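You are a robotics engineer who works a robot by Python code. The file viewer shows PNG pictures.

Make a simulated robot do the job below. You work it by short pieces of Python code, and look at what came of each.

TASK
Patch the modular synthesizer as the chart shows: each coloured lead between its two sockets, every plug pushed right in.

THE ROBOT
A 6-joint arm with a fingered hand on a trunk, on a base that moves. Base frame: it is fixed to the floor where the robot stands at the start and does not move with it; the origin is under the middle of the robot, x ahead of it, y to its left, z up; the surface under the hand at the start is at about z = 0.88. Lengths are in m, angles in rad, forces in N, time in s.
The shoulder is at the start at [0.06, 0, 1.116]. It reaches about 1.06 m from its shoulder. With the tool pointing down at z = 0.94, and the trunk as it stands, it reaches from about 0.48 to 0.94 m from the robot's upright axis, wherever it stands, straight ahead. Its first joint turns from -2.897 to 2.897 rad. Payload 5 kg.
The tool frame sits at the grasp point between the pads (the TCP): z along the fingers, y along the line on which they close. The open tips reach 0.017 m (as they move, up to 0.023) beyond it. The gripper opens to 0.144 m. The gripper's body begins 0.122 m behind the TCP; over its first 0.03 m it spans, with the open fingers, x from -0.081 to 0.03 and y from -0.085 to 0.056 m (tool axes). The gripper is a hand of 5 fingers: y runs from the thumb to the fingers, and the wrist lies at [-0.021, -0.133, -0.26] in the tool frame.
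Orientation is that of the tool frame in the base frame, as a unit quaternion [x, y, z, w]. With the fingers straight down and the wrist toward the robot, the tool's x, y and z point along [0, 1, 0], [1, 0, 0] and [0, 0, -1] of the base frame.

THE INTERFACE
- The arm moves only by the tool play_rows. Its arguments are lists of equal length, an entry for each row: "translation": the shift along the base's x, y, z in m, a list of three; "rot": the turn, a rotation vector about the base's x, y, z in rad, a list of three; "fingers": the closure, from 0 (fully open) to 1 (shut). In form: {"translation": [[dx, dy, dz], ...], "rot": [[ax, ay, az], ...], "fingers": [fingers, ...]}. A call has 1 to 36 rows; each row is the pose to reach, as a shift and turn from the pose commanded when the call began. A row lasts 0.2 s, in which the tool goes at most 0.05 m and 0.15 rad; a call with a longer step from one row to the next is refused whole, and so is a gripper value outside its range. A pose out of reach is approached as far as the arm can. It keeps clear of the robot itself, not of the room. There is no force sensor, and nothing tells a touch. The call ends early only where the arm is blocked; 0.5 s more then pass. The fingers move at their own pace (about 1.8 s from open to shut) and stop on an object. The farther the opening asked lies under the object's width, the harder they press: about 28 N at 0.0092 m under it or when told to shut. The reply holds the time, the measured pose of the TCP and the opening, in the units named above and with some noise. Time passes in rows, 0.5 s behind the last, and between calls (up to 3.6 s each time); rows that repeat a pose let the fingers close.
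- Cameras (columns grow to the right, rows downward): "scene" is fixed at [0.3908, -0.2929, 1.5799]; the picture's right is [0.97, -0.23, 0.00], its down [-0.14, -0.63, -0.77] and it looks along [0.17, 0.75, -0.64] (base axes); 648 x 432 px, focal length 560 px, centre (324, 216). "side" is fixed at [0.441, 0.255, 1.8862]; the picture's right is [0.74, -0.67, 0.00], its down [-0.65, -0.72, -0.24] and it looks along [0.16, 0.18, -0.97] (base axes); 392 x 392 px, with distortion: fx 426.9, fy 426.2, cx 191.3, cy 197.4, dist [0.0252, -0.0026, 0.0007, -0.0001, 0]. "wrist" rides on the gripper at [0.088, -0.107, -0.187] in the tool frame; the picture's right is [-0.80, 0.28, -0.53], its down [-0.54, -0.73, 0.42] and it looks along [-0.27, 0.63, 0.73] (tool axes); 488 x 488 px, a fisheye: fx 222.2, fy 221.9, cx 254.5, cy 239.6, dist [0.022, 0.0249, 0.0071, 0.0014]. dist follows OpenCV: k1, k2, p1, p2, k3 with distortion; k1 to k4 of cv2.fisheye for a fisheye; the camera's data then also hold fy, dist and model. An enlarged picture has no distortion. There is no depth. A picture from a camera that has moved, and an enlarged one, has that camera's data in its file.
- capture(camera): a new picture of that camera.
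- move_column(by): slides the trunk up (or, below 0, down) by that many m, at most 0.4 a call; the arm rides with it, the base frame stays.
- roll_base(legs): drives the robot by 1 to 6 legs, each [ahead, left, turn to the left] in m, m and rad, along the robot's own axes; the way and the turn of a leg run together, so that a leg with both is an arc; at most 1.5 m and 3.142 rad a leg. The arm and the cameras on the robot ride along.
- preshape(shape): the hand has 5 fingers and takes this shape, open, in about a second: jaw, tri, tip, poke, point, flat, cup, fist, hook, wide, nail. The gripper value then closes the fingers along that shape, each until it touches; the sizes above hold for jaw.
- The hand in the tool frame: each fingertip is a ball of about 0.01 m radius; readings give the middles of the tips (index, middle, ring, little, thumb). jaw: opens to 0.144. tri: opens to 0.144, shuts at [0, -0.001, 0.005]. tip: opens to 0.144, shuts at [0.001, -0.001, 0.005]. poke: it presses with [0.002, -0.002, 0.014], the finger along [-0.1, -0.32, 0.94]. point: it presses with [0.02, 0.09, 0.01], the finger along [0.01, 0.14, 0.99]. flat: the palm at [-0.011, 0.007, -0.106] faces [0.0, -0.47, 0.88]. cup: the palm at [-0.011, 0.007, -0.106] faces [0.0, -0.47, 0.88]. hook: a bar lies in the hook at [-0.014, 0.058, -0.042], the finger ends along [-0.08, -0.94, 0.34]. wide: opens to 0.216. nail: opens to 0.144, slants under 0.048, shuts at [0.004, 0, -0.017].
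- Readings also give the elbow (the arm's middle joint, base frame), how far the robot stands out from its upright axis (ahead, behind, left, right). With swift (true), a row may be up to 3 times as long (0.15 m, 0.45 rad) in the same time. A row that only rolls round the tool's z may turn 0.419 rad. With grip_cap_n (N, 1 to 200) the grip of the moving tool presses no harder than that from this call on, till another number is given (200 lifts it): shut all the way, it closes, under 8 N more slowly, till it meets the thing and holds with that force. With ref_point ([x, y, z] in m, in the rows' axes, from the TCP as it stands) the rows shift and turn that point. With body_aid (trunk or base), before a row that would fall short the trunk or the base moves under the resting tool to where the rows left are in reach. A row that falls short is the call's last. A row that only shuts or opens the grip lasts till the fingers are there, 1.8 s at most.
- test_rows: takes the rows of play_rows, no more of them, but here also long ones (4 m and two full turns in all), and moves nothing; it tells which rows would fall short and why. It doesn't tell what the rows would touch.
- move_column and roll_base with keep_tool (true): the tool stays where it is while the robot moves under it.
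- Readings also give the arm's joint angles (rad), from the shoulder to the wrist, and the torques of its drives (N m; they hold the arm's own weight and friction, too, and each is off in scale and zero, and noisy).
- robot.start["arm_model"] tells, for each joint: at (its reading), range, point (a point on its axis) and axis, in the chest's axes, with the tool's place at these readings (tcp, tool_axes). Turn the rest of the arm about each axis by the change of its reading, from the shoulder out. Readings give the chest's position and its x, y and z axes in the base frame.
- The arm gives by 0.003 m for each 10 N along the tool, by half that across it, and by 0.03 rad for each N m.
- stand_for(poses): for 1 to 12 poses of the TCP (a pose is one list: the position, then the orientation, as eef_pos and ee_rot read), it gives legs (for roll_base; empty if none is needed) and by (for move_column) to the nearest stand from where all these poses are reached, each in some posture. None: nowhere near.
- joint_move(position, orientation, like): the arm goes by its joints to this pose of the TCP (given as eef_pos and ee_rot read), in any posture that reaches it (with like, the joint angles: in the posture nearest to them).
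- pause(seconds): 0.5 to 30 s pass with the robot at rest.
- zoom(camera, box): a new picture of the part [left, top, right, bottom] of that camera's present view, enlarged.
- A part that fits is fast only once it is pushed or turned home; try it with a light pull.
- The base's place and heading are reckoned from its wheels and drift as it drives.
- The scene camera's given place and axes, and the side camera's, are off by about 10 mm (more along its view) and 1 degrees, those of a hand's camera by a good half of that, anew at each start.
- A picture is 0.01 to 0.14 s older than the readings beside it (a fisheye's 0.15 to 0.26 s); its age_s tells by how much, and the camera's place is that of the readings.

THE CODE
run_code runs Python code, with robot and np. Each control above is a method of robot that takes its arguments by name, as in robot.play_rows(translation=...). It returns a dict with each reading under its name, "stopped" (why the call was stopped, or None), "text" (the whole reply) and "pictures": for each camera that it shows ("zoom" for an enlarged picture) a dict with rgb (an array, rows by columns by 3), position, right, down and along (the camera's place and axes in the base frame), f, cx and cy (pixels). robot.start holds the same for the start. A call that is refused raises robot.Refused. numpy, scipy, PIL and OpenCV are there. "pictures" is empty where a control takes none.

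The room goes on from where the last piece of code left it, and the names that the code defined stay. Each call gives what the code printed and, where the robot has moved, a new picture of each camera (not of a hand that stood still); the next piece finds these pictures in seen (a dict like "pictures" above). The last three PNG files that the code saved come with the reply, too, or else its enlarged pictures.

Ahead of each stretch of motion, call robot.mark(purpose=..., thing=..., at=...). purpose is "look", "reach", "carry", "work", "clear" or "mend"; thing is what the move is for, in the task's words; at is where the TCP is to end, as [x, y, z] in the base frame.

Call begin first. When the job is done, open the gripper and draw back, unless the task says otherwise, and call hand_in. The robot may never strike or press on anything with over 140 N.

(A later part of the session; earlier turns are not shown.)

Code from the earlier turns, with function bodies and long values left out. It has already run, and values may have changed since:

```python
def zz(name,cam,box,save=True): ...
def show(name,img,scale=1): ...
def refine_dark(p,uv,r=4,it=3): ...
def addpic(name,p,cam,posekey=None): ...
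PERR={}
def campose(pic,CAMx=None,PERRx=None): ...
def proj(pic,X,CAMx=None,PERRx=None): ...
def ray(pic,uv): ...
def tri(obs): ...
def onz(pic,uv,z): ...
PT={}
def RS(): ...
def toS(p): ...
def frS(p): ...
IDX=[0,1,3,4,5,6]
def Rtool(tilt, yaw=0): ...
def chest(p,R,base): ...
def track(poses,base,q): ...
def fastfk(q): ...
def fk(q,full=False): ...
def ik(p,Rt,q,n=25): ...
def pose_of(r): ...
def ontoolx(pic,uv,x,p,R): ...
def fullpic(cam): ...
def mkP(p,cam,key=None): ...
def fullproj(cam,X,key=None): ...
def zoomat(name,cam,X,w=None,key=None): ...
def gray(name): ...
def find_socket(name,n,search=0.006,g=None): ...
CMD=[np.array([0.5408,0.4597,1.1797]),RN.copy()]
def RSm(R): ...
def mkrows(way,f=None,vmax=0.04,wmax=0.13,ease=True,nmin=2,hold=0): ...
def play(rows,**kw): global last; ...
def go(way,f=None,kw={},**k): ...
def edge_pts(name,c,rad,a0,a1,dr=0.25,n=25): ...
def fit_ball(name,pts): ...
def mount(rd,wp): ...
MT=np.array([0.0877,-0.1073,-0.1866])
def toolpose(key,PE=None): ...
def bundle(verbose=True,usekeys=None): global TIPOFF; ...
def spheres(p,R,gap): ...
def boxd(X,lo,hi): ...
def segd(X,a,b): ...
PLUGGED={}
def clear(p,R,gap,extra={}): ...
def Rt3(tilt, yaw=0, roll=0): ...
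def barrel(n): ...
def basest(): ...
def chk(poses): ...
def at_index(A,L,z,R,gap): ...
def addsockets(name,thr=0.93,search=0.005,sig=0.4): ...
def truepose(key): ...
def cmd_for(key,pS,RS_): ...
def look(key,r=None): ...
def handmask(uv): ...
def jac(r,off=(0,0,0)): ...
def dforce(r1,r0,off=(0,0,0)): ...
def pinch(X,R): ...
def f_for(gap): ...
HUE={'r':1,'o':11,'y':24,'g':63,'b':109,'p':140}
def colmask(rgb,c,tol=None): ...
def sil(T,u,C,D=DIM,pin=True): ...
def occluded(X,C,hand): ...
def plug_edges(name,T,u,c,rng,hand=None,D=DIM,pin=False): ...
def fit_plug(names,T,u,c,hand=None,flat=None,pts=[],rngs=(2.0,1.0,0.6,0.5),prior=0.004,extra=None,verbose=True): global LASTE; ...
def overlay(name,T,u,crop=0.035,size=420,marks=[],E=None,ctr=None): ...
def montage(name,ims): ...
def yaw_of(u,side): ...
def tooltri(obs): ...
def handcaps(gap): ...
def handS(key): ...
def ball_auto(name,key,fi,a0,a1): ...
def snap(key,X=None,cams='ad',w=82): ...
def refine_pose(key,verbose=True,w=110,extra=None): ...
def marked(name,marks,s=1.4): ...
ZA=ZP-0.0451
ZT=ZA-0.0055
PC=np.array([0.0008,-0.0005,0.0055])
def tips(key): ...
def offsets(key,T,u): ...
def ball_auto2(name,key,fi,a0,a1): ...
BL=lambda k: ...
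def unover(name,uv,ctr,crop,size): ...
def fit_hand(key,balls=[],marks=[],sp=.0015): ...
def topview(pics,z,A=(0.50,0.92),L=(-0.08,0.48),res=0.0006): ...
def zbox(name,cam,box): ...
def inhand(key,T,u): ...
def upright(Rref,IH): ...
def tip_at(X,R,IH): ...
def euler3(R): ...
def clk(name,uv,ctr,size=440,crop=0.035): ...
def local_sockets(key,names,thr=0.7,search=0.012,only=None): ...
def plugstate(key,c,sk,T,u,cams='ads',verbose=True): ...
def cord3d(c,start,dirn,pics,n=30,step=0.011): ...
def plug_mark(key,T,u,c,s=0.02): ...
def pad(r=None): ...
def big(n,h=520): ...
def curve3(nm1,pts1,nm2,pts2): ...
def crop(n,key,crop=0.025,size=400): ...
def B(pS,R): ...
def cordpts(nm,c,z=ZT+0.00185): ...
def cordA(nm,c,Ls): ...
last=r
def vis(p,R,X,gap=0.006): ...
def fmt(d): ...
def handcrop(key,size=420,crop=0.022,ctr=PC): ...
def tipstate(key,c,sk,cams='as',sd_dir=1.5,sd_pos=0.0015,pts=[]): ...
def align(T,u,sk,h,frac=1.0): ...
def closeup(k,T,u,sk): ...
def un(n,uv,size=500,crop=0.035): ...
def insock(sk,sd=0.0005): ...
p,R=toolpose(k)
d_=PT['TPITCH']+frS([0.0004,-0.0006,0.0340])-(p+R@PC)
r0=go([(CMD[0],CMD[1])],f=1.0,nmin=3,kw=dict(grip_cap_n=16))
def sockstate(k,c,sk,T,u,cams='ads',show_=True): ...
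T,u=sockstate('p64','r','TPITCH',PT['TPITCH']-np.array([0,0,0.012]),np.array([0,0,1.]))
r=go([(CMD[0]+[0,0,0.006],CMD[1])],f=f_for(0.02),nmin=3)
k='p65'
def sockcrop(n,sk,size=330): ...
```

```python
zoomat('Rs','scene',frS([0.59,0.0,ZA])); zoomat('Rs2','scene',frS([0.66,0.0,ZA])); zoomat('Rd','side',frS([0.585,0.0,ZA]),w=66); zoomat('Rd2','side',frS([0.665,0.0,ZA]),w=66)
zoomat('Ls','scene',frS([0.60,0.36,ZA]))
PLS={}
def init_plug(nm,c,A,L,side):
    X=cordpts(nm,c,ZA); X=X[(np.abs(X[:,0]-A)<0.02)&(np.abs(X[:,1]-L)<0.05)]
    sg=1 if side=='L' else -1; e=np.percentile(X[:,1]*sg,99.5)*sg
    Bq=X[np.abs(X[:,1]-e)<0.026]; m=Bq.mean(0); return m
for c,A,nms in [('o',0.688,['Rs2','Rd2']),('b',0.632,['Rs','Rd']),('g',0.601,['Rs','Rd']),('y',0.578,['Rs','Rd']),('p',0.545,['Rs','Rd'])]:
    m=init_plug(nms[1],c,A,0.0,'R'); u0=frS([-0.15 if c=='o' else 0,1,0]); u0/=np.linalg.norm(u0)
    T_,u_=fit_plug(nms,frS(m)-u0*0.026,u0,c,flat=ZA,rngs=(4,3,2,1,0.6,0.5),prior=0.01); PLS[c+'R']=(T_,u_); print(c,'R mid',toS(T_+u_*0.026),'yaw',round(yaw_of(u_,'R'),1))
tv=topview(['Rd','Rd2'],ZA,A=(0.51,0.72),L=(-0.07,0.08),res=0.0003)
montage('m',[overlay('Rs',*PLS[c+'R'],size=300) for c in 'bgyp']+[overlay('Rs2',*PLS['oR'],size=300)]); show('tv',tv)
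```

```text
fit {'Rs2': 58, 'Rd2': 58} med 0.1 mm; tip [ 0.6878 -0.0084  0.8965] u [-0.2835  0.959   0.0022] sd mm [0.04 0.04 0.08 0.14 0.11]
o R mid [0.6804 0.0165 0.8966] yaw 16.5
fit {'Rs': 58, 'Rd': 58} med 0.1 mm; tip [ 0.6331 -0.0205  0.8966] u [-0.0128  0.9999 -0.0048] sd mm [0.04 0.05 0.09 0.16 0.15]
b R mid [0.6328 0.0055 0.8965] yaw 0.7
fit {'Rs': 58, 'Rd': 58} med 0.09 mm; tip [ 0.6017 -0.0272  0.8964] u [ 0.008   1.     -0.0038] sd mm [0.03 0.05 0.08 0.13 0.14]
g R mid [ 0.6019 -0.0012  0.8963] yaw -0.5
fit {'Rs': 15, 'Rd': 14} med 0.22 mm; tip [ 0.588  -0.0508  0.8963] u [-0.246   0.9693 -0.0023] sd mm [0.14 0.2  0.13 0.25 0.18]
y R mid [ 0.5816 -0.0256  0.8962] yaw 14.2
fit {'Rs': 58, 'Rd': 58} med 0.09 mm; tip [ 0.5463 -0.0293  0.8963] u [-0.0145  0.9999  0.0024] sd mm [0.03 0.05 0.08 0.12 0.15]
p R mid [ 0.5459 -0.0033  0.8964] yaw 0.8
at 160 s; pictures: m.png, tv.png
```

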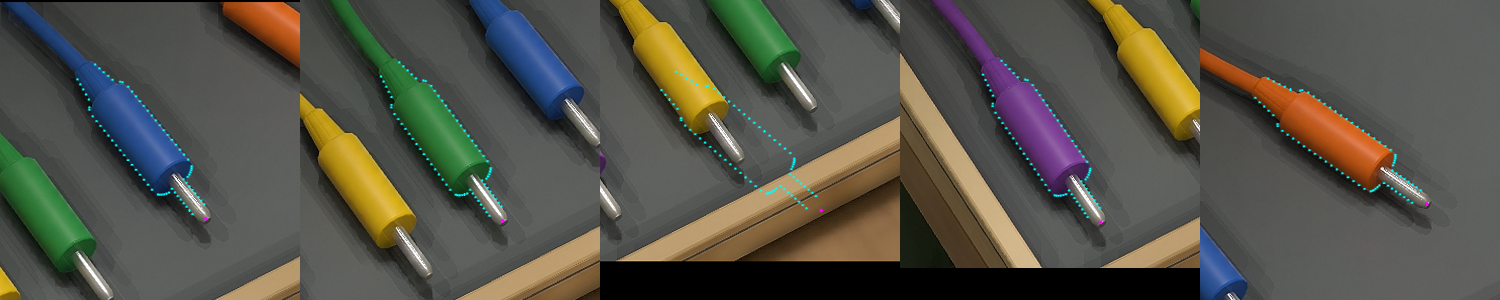

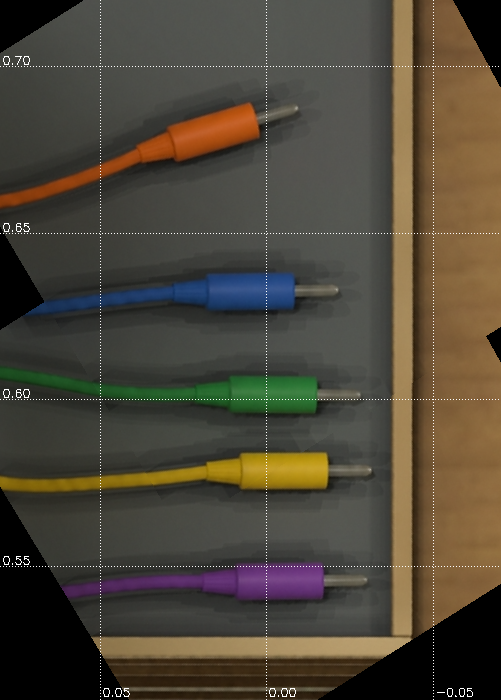

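```python
T,u=PLS['bR']; G=toS(T+u*0.029); yw=yaw_of(u,'R')
Rg=Rt3(-66,yw+0.5,-5)
R1_=Rt3(35,-8,0);R2_=Rt3(-5,-4,0);R3_=Rt3(-56,0,-4)
poses=[(pinch([0.824,0.262,1.005],R1_),R1_),(pinch([0.73,0.13,1.035],R2_),R2_),(pinch([0.642,0.018,0.96],R3_),R3_),(pinch([G[0]+0.001,G[1],0.917],Rg),Rg)]
chk(poses)
pe=pinch([G[0]+0.001,G[1],0.9005],Rg); print(fmt(clear(pe,Rg,0.014)),pe+Rg@MT)
robot.mark(purpose='reach',thing='blue lead, first plug',at=frS(pe).tolist())
r=go([B(*q) for q in poses],f=lambda i,n:f_for(0.02) if i<5 else f_for(0.0145),vmax=0.035,wmax=0.13)
k='p66'; PERR[k]=np.zeros(6); snap(k,cams='ads'); offsets(k,T,u)
montage('m',[overlay(k+c,T,u,marks=[(x,(255,255,0)) for x in tips(k)]) for c in 'ads'])
```

```text
[0.824 0.258 1.009] [-0.19  0.18  1.54  0.42  0.9  -0.3 ] err 0.0 sv 0.084
[0.73  0.13  1.041] [-0.24 -0.02  1.55 -0.42  1.13 -0.27] err 0.0 sv 0.094
[0.642 0.022 0.964] [-0.47 -0.24  2.22 -1.64  1.08  0.37] err 0.0 sv 0.099
[0.634 0.013 0.92 ] [-0.52 -0.15  2.36 -1.96  1.2   0.59] err 0.0 sv 0.109
synth:72.8(m2) tray:-21.4(cam) knob:180.2(m2) PITCHo:275.8(i3) TPITCH:225.0(i3) [0.5229 0.217  0.8899]
t 163.9 S [0.6326 0.0124 0.9208] err mm [-1.3 -0.8  0.8] rot err [-0.003 -0.006  0.003] open 0.0131 tips [0.001, 0.0166, 0.0057] [-0.0005, -0.0195, 0.0048]
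no sockets
pinch [0.6309 0.0099 0.917 ] index [0.6479 0.0102 0.9183] thumb [0.6118 0.0095 0.9167]
s [0.0293 0.0291] offs [0.0153 0.0003 0.0215] [-0.0208 -0.0002  0.02  ] wedge 49.2 pin in tool [ 0.0072 -0.0009  0.0416] [-0.41   -0.0126  0.912 ]
at 164 s; pictures: scene, wrist, side, m.png
```

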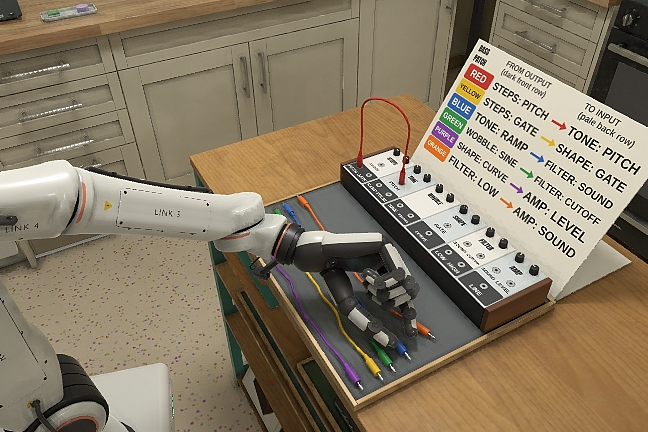

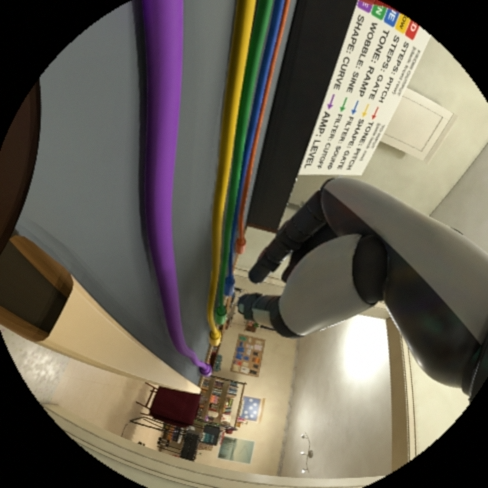

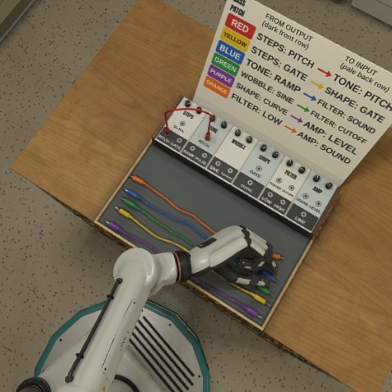

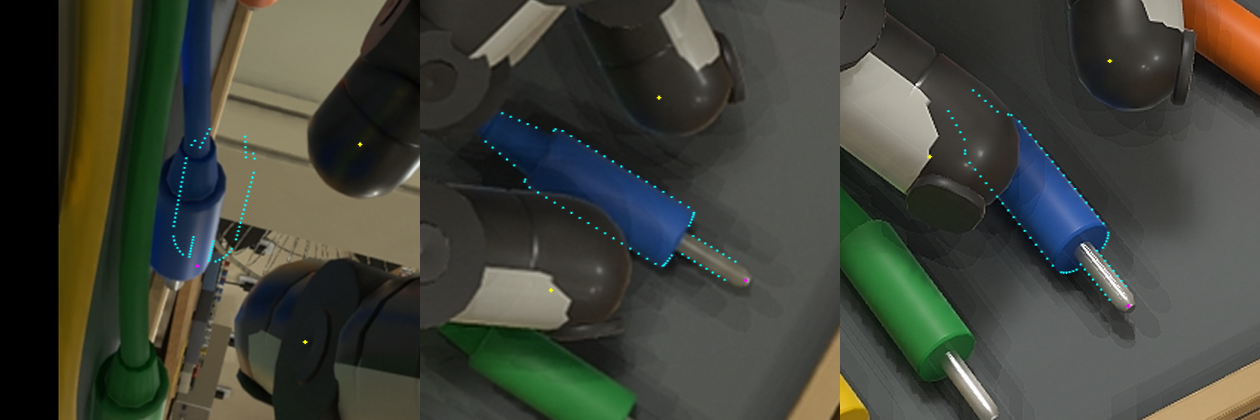

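```python
PERR[k]=np.r_[frS([0.003,0,0.0045]),0,0,0]
mkk=plug_mark(k,T,u,'b')
BL=[(k+'s',0,40,150),(k+'d',0,10,110),(k+'d',4,-60,30),(k+'s',4,-40,30)]
fit_hand(k,BL,[mkk]); print([toS(x) for x in tips(k)]); offsets(k,T,u)
p,R=toolpose(k); print('cam',toS(p+R@MT))
zoomat('cs','scene',p+R@MT); zoomat('cd','side',p+R@MT,w=66)
# balls in the wrist picture
for fi,a0,a1 in ((0,60,200),(4,170,260)):
    c_=ball_auto2(k+'a',k,fi,a0,a1); X_=tips(k)[0 if fi==0 else 1]; t_,d_=ray(k+'a',c_); Y=t_+d_*((X_-t_)@d_); print(fi,toS(Y),toS(Y-X_)*1000)
ims=[overlay(k+c,T,u,marks=[(x,(255,255,0)) for x in tips(k)]+[(x-[0,0,0.0093 if i==0 else 0.0108],(0,255,0)) for i,x in enumerate(tips(k))]) for c in 'ads']
montage('m',ims); show('m2',np.hstack([big('cs',432),big('cd',432)]))
```

```text
p66 hand perr [ 3.6  0.9  1.8 -0.8 -1.5  2. ] res [-0.2 -2.8  0.4 -0.5  1.5  0.5 -0.2 -2.9  2.7 -1. ]
[array([0.6522, 0.0094, 0.9201]), array([0.6161, 0.0086, 0.9185])]
s [0.0295 0.0292] offs [0.0195 0.0004 0.0237] [-0.0166 -0.0001  0.0221] wedge 51.8 pin in tool [ 0.0088 -0.0054  0.0423] [-0.4091 -0.0147  0.9124]
cam [0.523  0.2178 0.9073]
0 [0.6525 0.0096 0.9204] [0.337  0.2336 0.2809]
4 [0.6173 0.0091 0.9182] [ 1.2011  0.5172 -0.3264]
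at 164 s; pictures: m.png, m2.png
```

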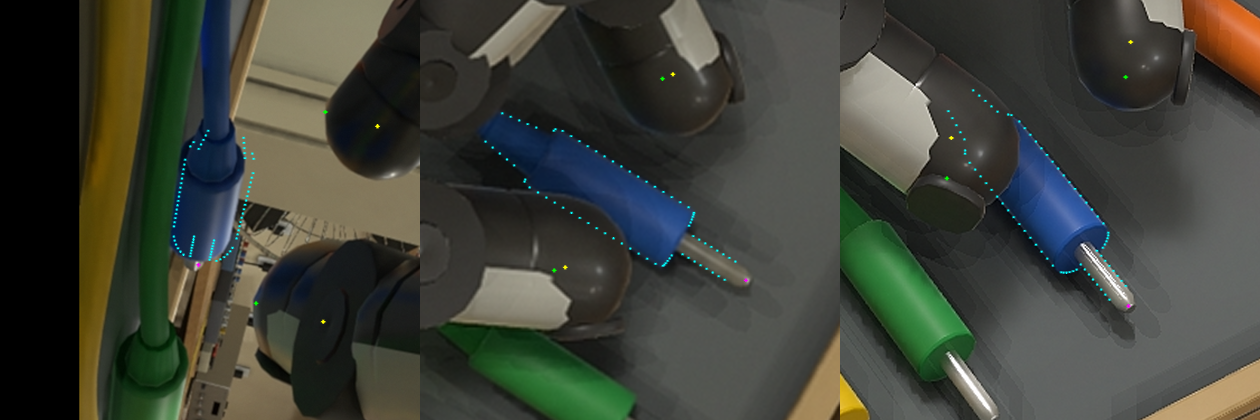

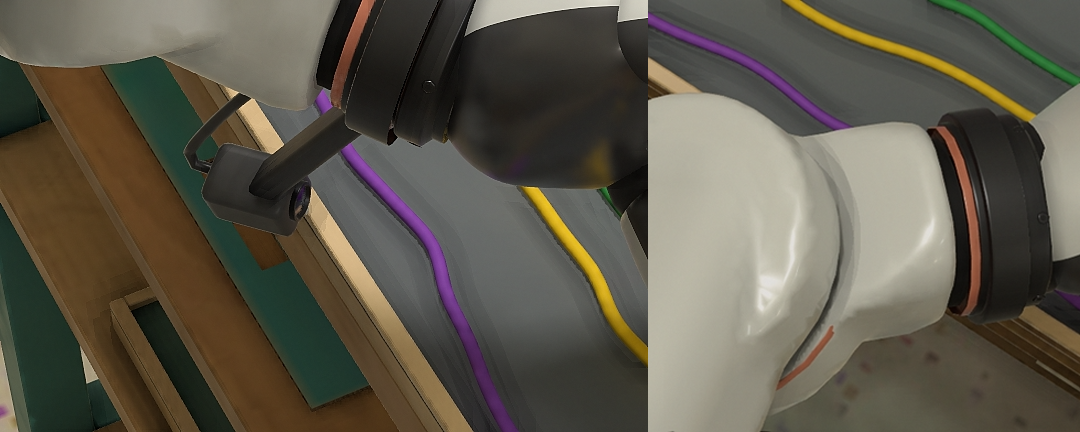

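```python
Rg=Rt3(-61.5,yw+0.5,-2.7); r0=last
p,R=toolpose(k); pc=toS(p+R@PC); print(pc)
Xg=np.array([pc[0]+0.0003,G[1],0.8975]); pe=pinch(Xg+[0,0,0.0025],Rg); print('cam',pe+Rg@MT)
r=go([cmd_for(k,pinch(Xg+[0,0,0.012],Rg),Rg),cmd_for(k,pinch(Xg,Rg),Rg)],vmax=0.006,wmax=0.05)
print(dforce(r,r0,PC))
k='p67'; PERR[k]=PERR['p66'].copy(); snap(k,cams='ads')
T,u=fit_plug([k+'s',k+'d'],T,u,'b',hand=handS(k),flat=ZA); print(yaw_of(u,'R'))
def handfit(k,T,u,c):
    mkk=plug_mark(k,T,u,c); fit_hand(k,[(k+'s',0,40,150),(k+'d',0,10,110),(k+'d',4,-60,30),(k+'s',4,-40,30)],[mkk]); print('heights',np.round([1000*(x[2]-ZT) for x in tips(k)],1)); offsets(k,T,u)
handfit(k,T,u,'b')
montage('m',[overlay(k+c,T,u,marks=[(x,(255,255,0)) for x in tips(k)]) for c in 'ads'])
```

```text
[0.635  0.0101 0.9191]
cam [0.5234 0.2165 0.9102]
t 165.6 S [0.6333 0.0099 0.9042] err mm [-1.  -1.6  5.5] rot err [-0.005 -0.006 -0.004] open 0.0132 tips [0.001, 0.0166, 0.0057] [-0.0017, -0.0191, 0.0035]
(array([-2.5363, -1.1823,  9.7337]), array([ 0.2907, -1.301 ,  0.8904, -0.0902, -0.0705,  0.1274]))
no sockets
pinch [0.6373 0.0068 0.9024] index [0.6544 0.007  0.903 ] thumb [0.6185 0.0071 0.9046]
fit {'p67s': 41, 'p67d': 42} med 0.09 mm; tip [ 0.6335 -0.0205  0.8966] u [-0.0115  0.9999 -0.0087] sd mm [0.04 0.06 0.09 0.18 0.16]
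0.6617320707017835
p67 hand perr [ 3.1 -0.6 -0.3  0.3 -0.4  1.6] res [ 2.1  2.  -1.8  0.5  1.5  8.3 -6.1 -6.3 -0.3  1.1]
heights [ 9.4 11.1]
s [0.0248 0.0253] offs [0.0202 0.0003 0.0038] [-0.0156 -0.0001  0.0055] wedge 15.0 pin in tool [-0.0087 -0.0038  0.0298] [-0.4845 -0.0038  0.8748]
at 166 s; pictures: scene, wrist, side, m.png
```

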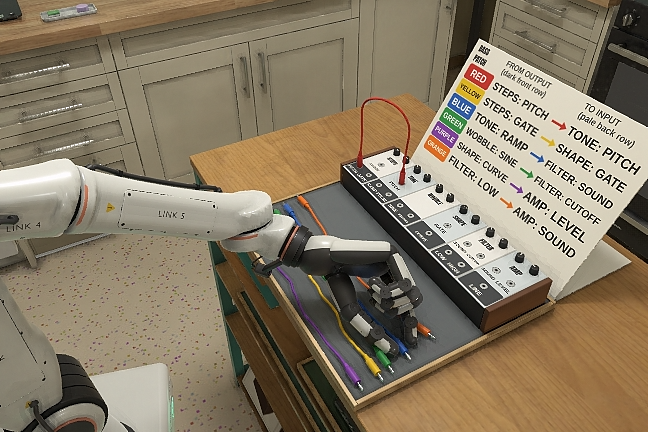

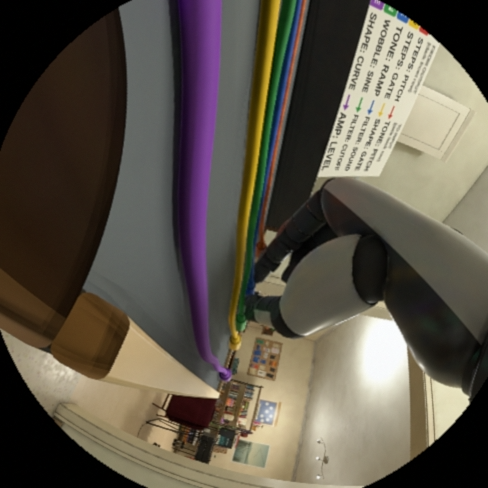

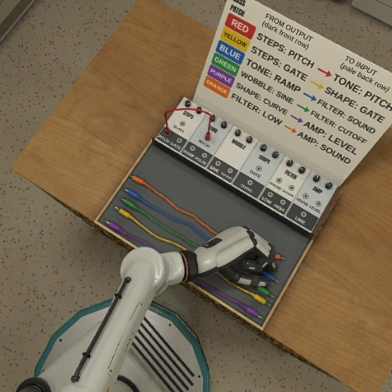

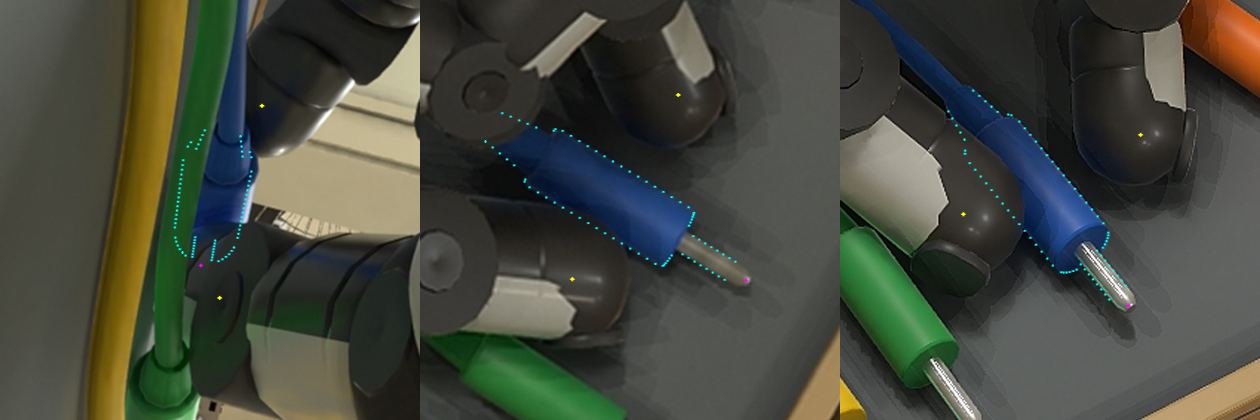

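```python
r=go([(CMD[0]+[0,0,0.0015],CMD[1])],f=1.0,nmin=4,kw=dict(grip_cap_n=7)); print('pad',pad(),dforce(r,r0,PC))
k='p68'; PERR[k]=PERR['p67'].copy(); snap(k,cams='ads')
T,u=fit_plug([k+'s',k+'d'],T,u,'b',hand=handS(k),flat=ZA); print(yaw_of(u,'R'))
handfit(k,T,u,'b')
def gam(im): return np.clip(255*(im/255.)**0.7,0,255).astype(np.uint8)
montage('m',[gam(crop(k+'d',k,size=330)),gam(crop('p26d','p26',size=330)),gam(crop(k+'s',k,size=330)),gam(crop(k+'a',k,size=330))])
```

```text
t 166.9 S [0.6328 0.0122 0.9048] err mm [-1.5  0.7  4.6] rot err [-0.005 -0.01   0.003] open 0.0027 tips [0.0015, 0.0138, 0.0079] [-0.0009, -0.0119, 0.0036]
pad 0.0257 (array([ 2.8406, -1.1591,  6.3931]), array([ 0.4121, -1.3795,  0.6693,  0.0126, -0.1679, -0.0252]))
no sockets
pinch [0.6381 0.0061 0.9   ] index [0.6525 0.0047 0.899 ] thumb [0.6266 0.0068 0.9018]
fit {'p68s': 13, 'p68d': 9} med 0.19 mm; tip [ 0.6319 -0.0187  0.8962] u [0.1648 0.9863 0.0056] sd mm [0.23 0.12 0.16 0.29 0.28]
-9.486885485360393
p68 hand perr [ 3.  -0.4 -1.8  1.1  0.4  1. ] res [-2.1  4.  -1.7  0.2 -0.2 -1.5  1.4  1.5 -1.7  0.1]
heights [6.1 9. ]
s [0.0256 0.0234] offs [ 0.0163 -0.0027  0.0005] [-0.0092  0.0015  0.0034] wedge 10.7 pin in tool [-0.0096 -0.0071  0.0282] [-0.4742 -0.1839  0.861 ]
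at 167 s; pictures: scene, wrist, side, m.png
```

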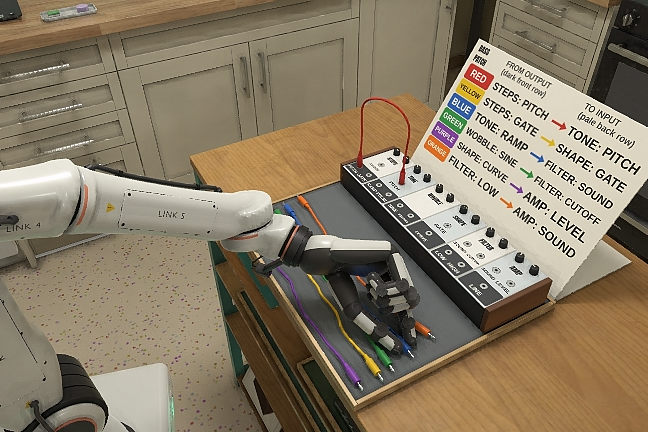

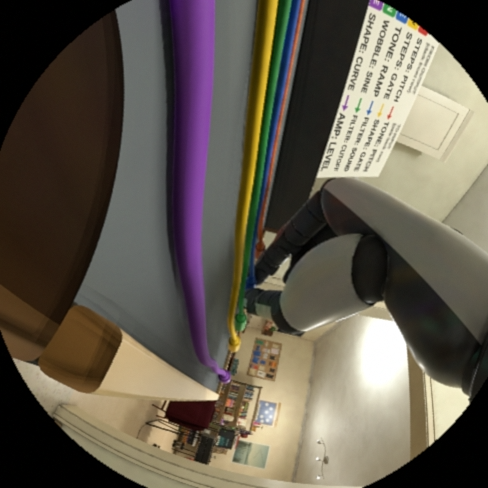

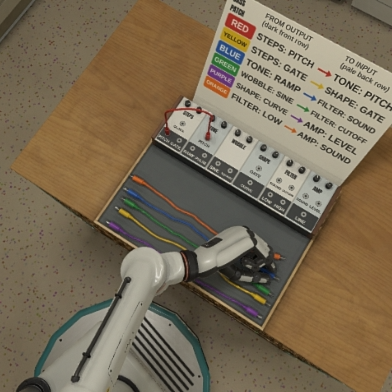

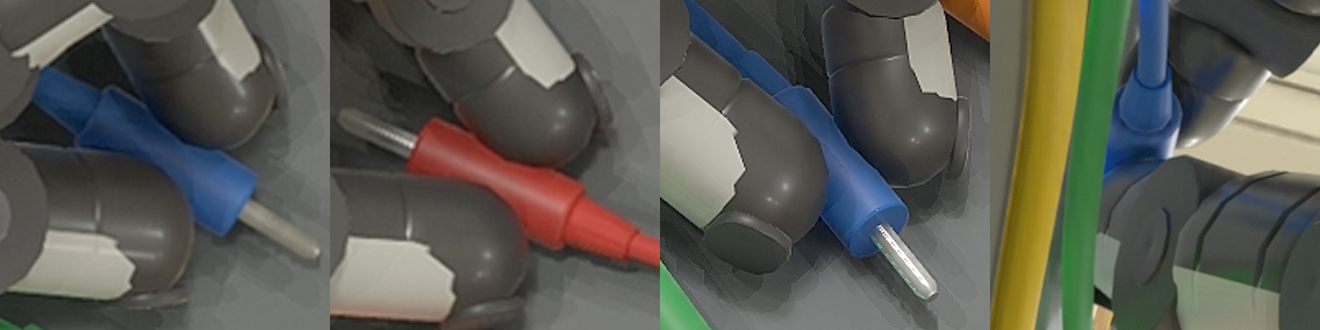

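```python
robot.mark(purpose='carry',thing='blue lead, first plug, to the tray rim for a better grip',at=frS([0.636,-0.055,0.9]).tolist())
r=go([(CMD[0]+[0,0,0.016],CMD[1])],vmax=0.006); print('pad',pad())
k='p69'; PERR[k]=PERR['p66'].copy(); snap(k,cams='ads')
montage('m',[gam(crop(k+c,k,size=400,crop=0.035)) for c in 'dsa'])
```

```text
t 169.1 S [0.6331 0.0106 0.9168] err mm [-1.2 -0.8  0.6] rot err [-0.003 -0.005 -0.001] open 0.0029 tips [0.0021, 0.0129, 0.0061] [-0.0004, -0.0141, 0.0039]
pad 0.027
no sockets
pinch [0.6371 0.0061 0.9144] index [0.6505 0.0065 0.9136] thumb [0.6234 0.0067 0.9156]
at 169 s; pictures: scene, wrist, side, m.png
```

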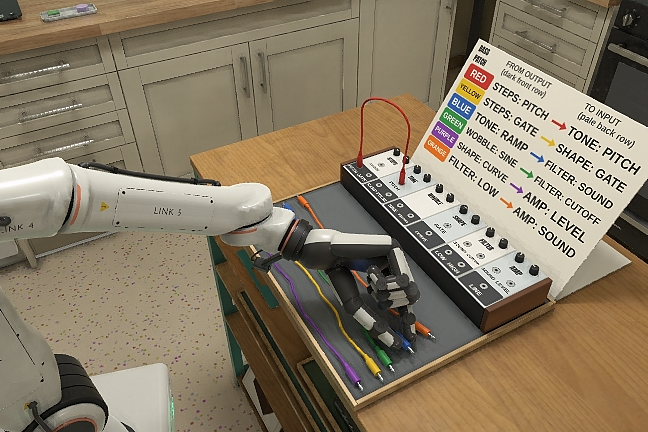

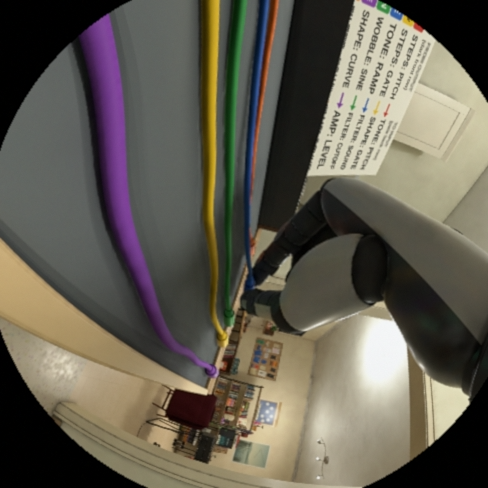

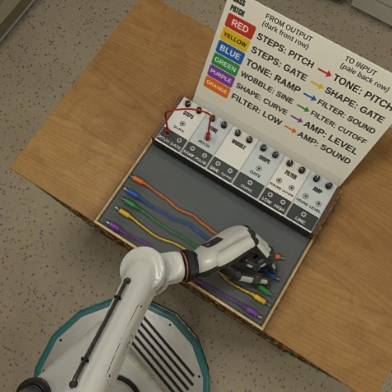

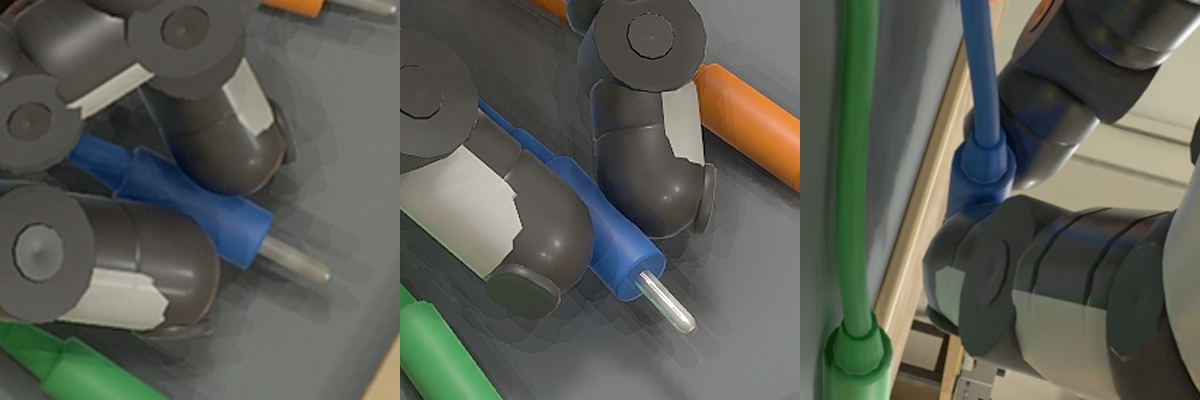

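```python
def pick_pts(k,uvd,uvs,size=400,crop_=0.035):
    p,R=toolpose(k); c=p+R@PC
    return tri([(k+'d',unover(k+'d',np.array(uvd,float),c,crop_,size)),(k+'s',unover(k+'s',np.array(uvs,float),c,crop_,size))])
T0_=pick_pts(k,(324,274),(689-400,327)); e_=pick_pts(k,(76,150),(518-400,140)); print(toS(T0_),toS(e_),np.linalg.norm(T0_-e_))
T,u=fit_plug([k+'s',k+'d'],T0_,e_-T0_,'b',hand=handS(k)); print(yaw_of(u,'R'),np.degrees(np.arcsin(u[2])))
handfit(k,T,u,'b')
T,u=fit_plug([k+'s',k+'d',k+'a'],T,u,'b',hand=handS(k)); print(yaw_of(u,'R'),np.degrees(np.arcsin(u[2]))); offsets(k,T,u)
montage('m',[gam(overlay(k+c,T,u,marks=[(x,(255,255,0)) for x in tips(k)])) for c in 'ads'])
print(HUE)
```

```text
[ 0.6385 -0.0195  0.9075] [0.6344 0.0279 0.9083] 0.047614796554772625
fit {'p69s': 41, 'p69d': 25} med 0.07 mm; tip [ 0.6382 -0.02    0.9079] u [-0.0721  0.9973 -0.0167] sd mm [0.05 0.05 0.1  0.27 0.21]
4.137507422837379 -0.9553666565571508
p69 hand perr [ 2.3 -0.7  0.1 -0.1 -0.2  0.9] res [-0.6  4.1 -0.7  1.2 -1.   2.3 -0.2  2.9 -5.3 22.7]
heights [20.4 22.5]
s [0.0232 0.0254] offs [0.0122 0.0009 0.0037] [-0.0148 -0.001   0.0057] wedge 18.9 pin in tool [-0.007   0.0019  0.0295] [-0.491   0.0556  0.8694]
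fit {'p69s': 39, 'p69d': 20, 'p69a': 30} med 0.12 mm; tip [ 0.6382 -0.0203  0.9084] u [-0.0888  0.9961  0.001 ] sd mm [0.05 0.09 0.05 0.1  0.06]
5.093187075609098 0.057223644940566976
s [0.0233 0.026 ] offs [0.0126 0.0011 0.0027] [-0.0143 -0.0013  0.0048] wedge 15.2 pin in tool [-0.0077  0.0019  0.0295] [-0.4744  0.0714  0.8774]
{'r': 1, 'o': 11, 'y': 24, 'g': 63, 'b': 109, 'p': 140}
at 169 s; pictures: m.png
```

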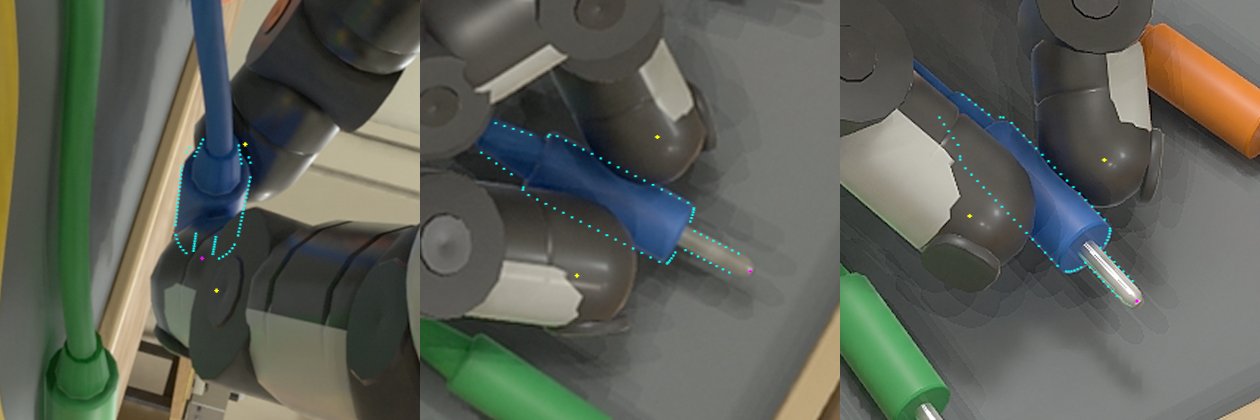

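```python
IH=(np.array([-0.0076,0.0017,0.0295]),-np.array([-0.478,0.065,0.876])/np.linalg.norm([-0.478,0.065,0.876]))
def scan(sk,tl,yaws,h=0.003,depth=0.006):
    S_=toS(PT[sk])
    for y_ in yaws:
        Ri=upright(Rt3(tl,y_,0),IH); ph=tip_at(S_+[0,0,h],Ri,IH); pe=tip_at(S_-[0,0,depth],Ri,IH)
        q=track([(np.array([0.7,S_[1],1.05]),Rt3(tl*0.5,y_*0.5,0)),(ph,Ri)],basest(),np.array(last['joint angles']))[-1]
        cl=clear(pe,Ri,0.006); cl={a:b for a,b in cl.items() if b[0]<25}
        print(y_,fmt(vis(ph,Ri,S_+[0,0,h+0.001])),'|',fmt(cl),'maxA',round(max(spheres(pe,Ri,0.016)[0][:,0])+0.012,3),np.round(q[0][IDX],2),round(q[1],4),round(q[2],3))
scan('FSOUND',28,(-70,-55,-45,-35,-25,-15,-5,5,15))
zbox('zs','scene',[220,170,565,400]); zbox('zd','side',[90,90,340,340])
print(cordA('zs','o',[0.22,0.24,0.26,0.28,0.30,0.32]))
```

```text
-70 s:-8.0(body) d:1.0(t10) a:-5.0(t10) | synth:8.2(i10) maxA 0.842 [-0.27  0.11  1.65 -0.82  0.97  1.42] 0.0 0.096
-55 s:-22.0(body) d:-2.0(t10) a:-5.0(t10) | synth:8.2(i10) maxA 0.851 [-0.17  0.09  1.67 -0.48  0.79  0.99] 0.0 0.085
-45 s:-9.0(palm) d:-3.0(t10) a:-5.0(t10) | synth:8.2(i10) knob:23.3(i1) maxA 0.856 [-0.1   0.11  1.65 -0.21  0.75  0.62] 0.0 0.083
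-35 s:-3.0(body) d:-4.0(t10) a:-5.0(t10) | synth:8.2(i10) knob:19.9(i1) maxA 0.864 [-0.04  0.15  1.61  0.03  0.79  0.23] 0.0 0.087
-25 s:3.0(body) d:-5.0(cam0) a:-5.0(t10) | synth:8.2(i10) knob:17.6(i1) maxA 0.872 [ 0.01  0.2   1.53  0.2   0.89 -0.11] 0.0 0.095
-15 s:4.0(t10) d:-11.0(cam0) a:-5.0(t10) | synth:8.2(i10) knob:16.5(i1) maxA 0.879 [ 0.05  0.28  1.44  0.29  1.04 -0.4 ] 0.0 0.097
-5 s:2.0(t10) d:-3.0(t10) a:-5.0(t10) | synth:8.2(i10) knob:15.1(i1) maxA 0.884 [ 0.08  0.37  1.32  0.31  1.21 -0.63] 0.0 0.093
5 s:0.0(t10) d:-2.0(t10) a:-5.0(t10) | synth:8.2(i10) knob:12.6(i1) maxA 0.891 [ 0.1   0.47  1.17  0.29  1.4  -0.83] 0.0 0.086
15 s:-1.0(t10) d:0.0(t10) a:-5.0(t10) | synth:8.2(i10) knob:11.2(i1) maxA 0.904 [ 0.1   0.59  0.98  0.23  1.61 -1.02] 0.0 0.074
[(0.22, None), (0.24, None), (0.26, None), (0.28, None), (0.3, None), (0.32, None)]
at 169 s; pictures: 633_zoom.png, 634_zoom.png
```

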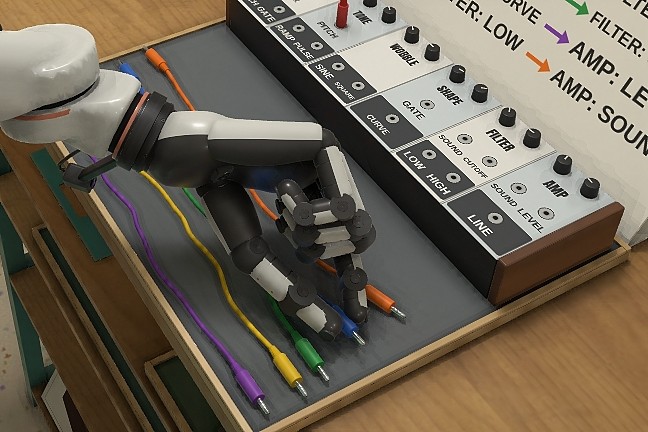

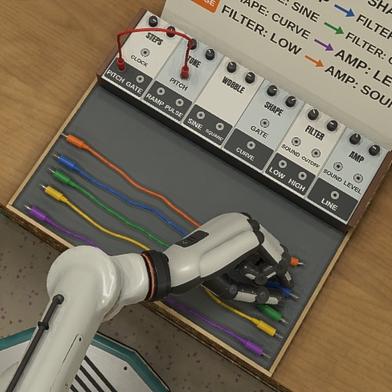

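```python
robot.mark(purpose='carry',thing='blue lead, first plug',at=(PT['FSOUND']+[0,0,0.03]).tolist())
Ra=Rt3(-58,1,-2); Rb=Rt3(-52,4,0)
poses=[(pinch([0.636,0.03,0.99],Ra),Ra),(pinch([0.640,0.12,1.14],Rb),Rb),(pinch([0.652,0.195,1.222],Rb),Rb)]
chk(poses)
r=go([B(*q) for q in poses],vmax=0.03); print('pad',pad())
zbox('zs','scene',[240,150,400,270]); zoomat('zd','side',frS([0.64,0.3,0.9]),w=90)
```

```text
[0.636 0.034 0.994] [-0.52 -0.26  2.17 -1.6   1.15  0.21] err 0.0 sv 0.11
[0.64  0.124 1.144] [-0.69 -0.21  1.69 -1.43  1.5  -0.29] err 0.0 sv 0.117
[0.652 0.199 1.226] [-0.84 -0.01  1.29 -1.57  1.81 -0.52] err 0.0 sv 0.094
t 173.2 S [0.6522 0.1971 1.2266] err mm [-0.  -1.8  0.6] rot err [-0.007 -0.005  0.   ] open 0.0008 tips [0.0014, 0.0138, 0.0071] [-0.0007, -0.0128, 0.0047]
pad 0.0266
at 173 s; pictures: scene, wrist, side, 636_zoom.png, 637_zoom.png
```

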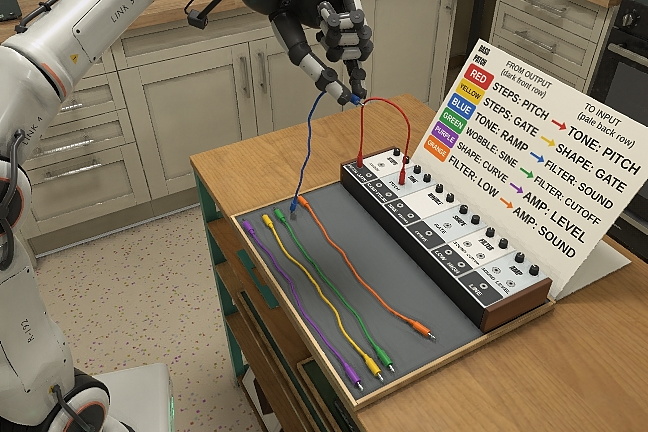

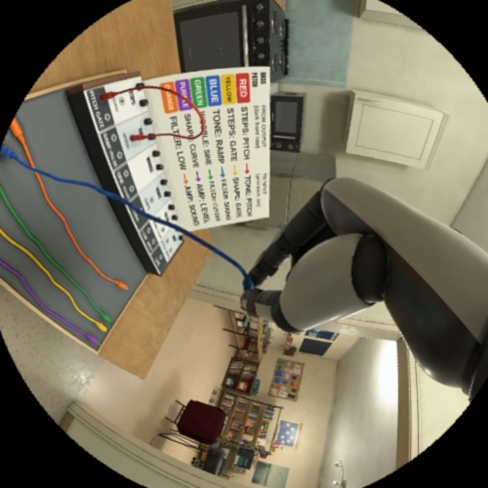

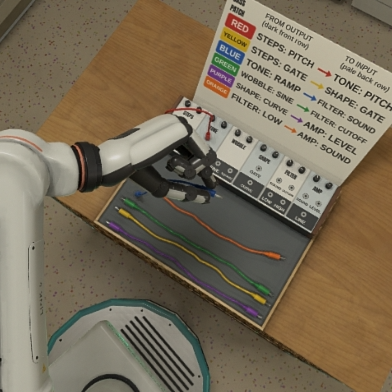

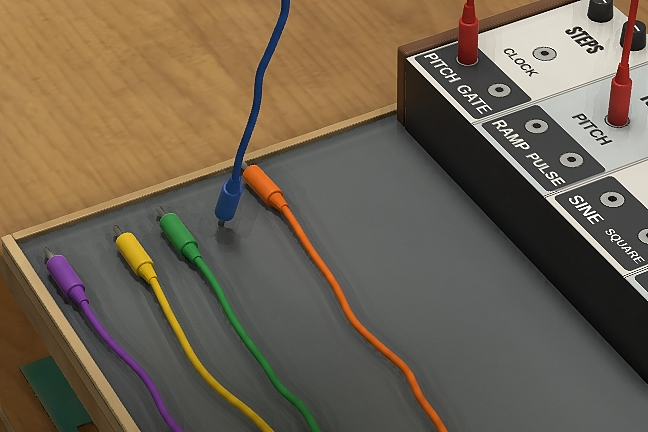

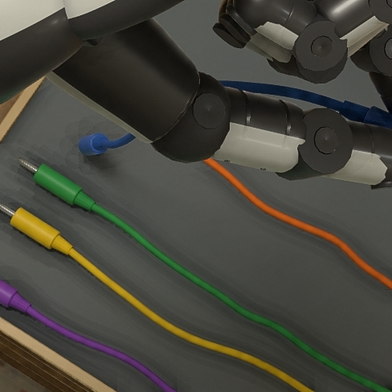

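```python
pin=toS(onz('zs',np.array([220,226.]),ZT+0.001)); print(pin)
print(cordA('zs','o',[0.2,0.22,0.24,0.26,0.28,0.30,0.32])); print(cordA('zs','g',[0.22,0.24,0.26,0.28,0.30,0.32]))
E1=tri([('zs',np.array([236,172.])),('zd',np.array([112,142.]))]); print(toS(E1))
p,R=pose_of(last); rel=toS(p+R@(IH[0]+IH[1]*0.049)); print('relief',rel,rel-pin,np.linalg.norm(rel-pin))
```

```text
[0.6305 0.3689 0.8917]
[(0.2, 0.6572), (0.22, 0.6606), (0.24, 0.6587), (0.26, 0.6551), (0.28, 0.6571), (0.3, 0.6612), (0.32, 0.6624)]
[(0.22, 0.6038), (0.24, 0.602), (0.26, 0.6023), (0.28, 0.5068), (0.3, 0.5077), (0.32, 0.606)]
[0.6327 0.3454 0.9443]
relief [0.6493 0.2172 1.2222] [ 0.0188 -0.1517  0.3305] 0.3641612133361559
at 173 s; pictures: none, as the robot has not moved
```

```python
Rb=Rt3(-52,6,0); Rc_=Rt3(-52,22,0); Rd=Rt3(-52,38,0); Re=Rt3(-45,34,0)
poses=[(pinch([0.657,0.131,1.222],Rb),Rb),(pinch([0.705,0.142,1.217],Rc_),Rc_),(pinch([0.748,0.174,1.211],Rd),Rd),(pinch([0.765,0.16,1.14],Re),Re)]
chk(poses)
r=go([B(*q) for q in poses],vmax=0.022,wmax=0.11); print('pad',pad())
zbox('zs','scene',[240,150,400,270]); zoomat('zd','side',frS([0.65,0.28,0.9]),w=90)
```

```text
[0.657 0.135 1.226] [-0.69 -0.11  1.39 -1.42  1.61 -0.53] err 0.0001 sv 0.096
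[0.704 0.146 1.221] [-0.59 -0.15  1.44 -1.09  1.26 -0.65] err 0.0 sv 0.099
[0.746 0.177 1.215] [-0.51 -0.13  1.44 -0.72  1.01 -0.9 ] err 0.0 sv 0.09
[0.764 0.163 1.144] [-0.45 -0.09  1.52 -0.64  0.94 -0.81] err 0.0 sv 0.09
t 176.3 S [0.7631 0.16   1.1446] err mm [-0.5 -3.1  0.1] rot err [-0.001  0.001 -0.001] open 0.0 tips [0.0011, 0.0076, 0.0054] [0.0001, -0.0091, 0.0037]
pad 0.0167
at 176 s; pictures: scene, wrist, side, 640_zoom.png, 641_zoom.png
```

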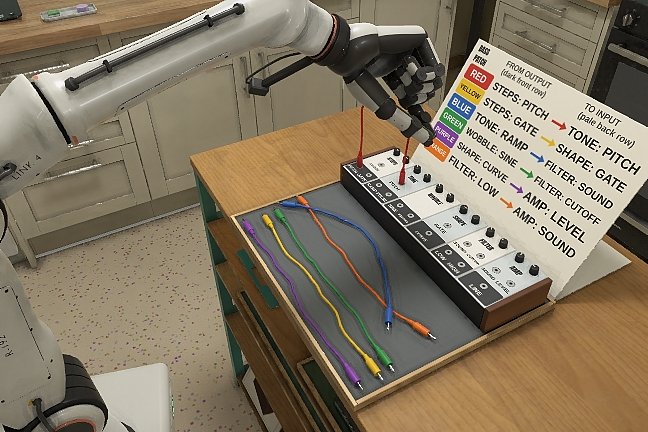

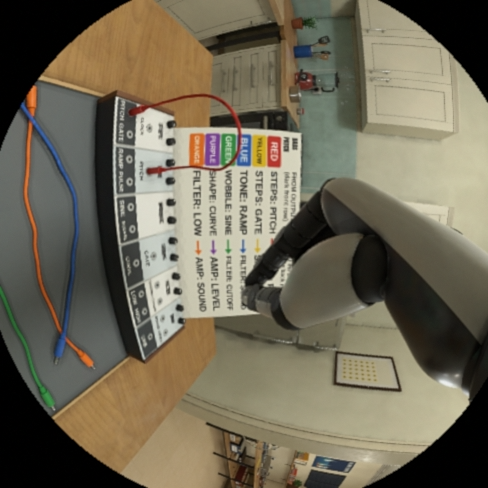

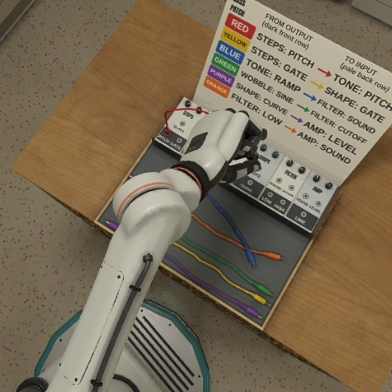

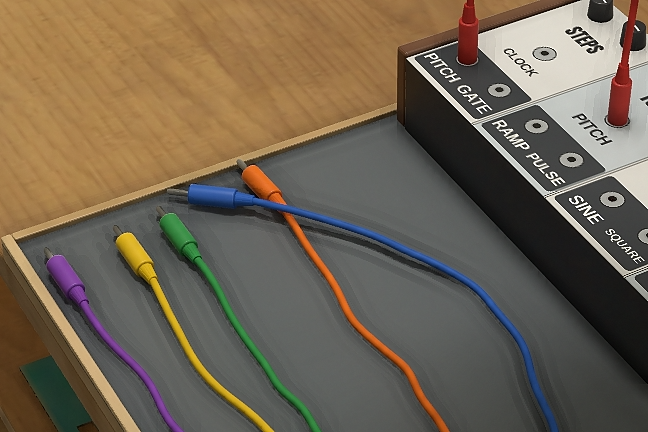

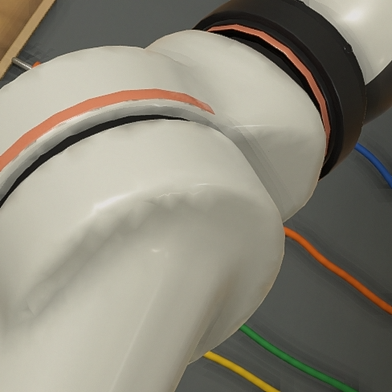

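```python
zoomat('Rs','scene',frS([0.645,0.04,ZA])); zoomat('Rd','side',frS([0.645,0.04,ZA]),w=66); zoomat('Ls','scene',frS([0.64,0.36,ZA]))
k='p70'; look(k); refine_pose(k); zoomat('Ra','wrist',frS([0.645,0.04,ZA]),w=82,key=k); zoomat('La','wrist',frS([0.64,0.36,ZA]),w=82,key=k)
show('m1',np.hstack([big('Rs',432),big('Rd',432),big('Ra',432)])); show('m2',np.hstack([big('Ls',432),big('La',432)]))
```

```text
p70 15 sockets; perr [ 0.2  0.3 -0.9  2.9 -5.5  2.3] rms px 0.07
at 176 s; pictures: m1.png, m2.png
```

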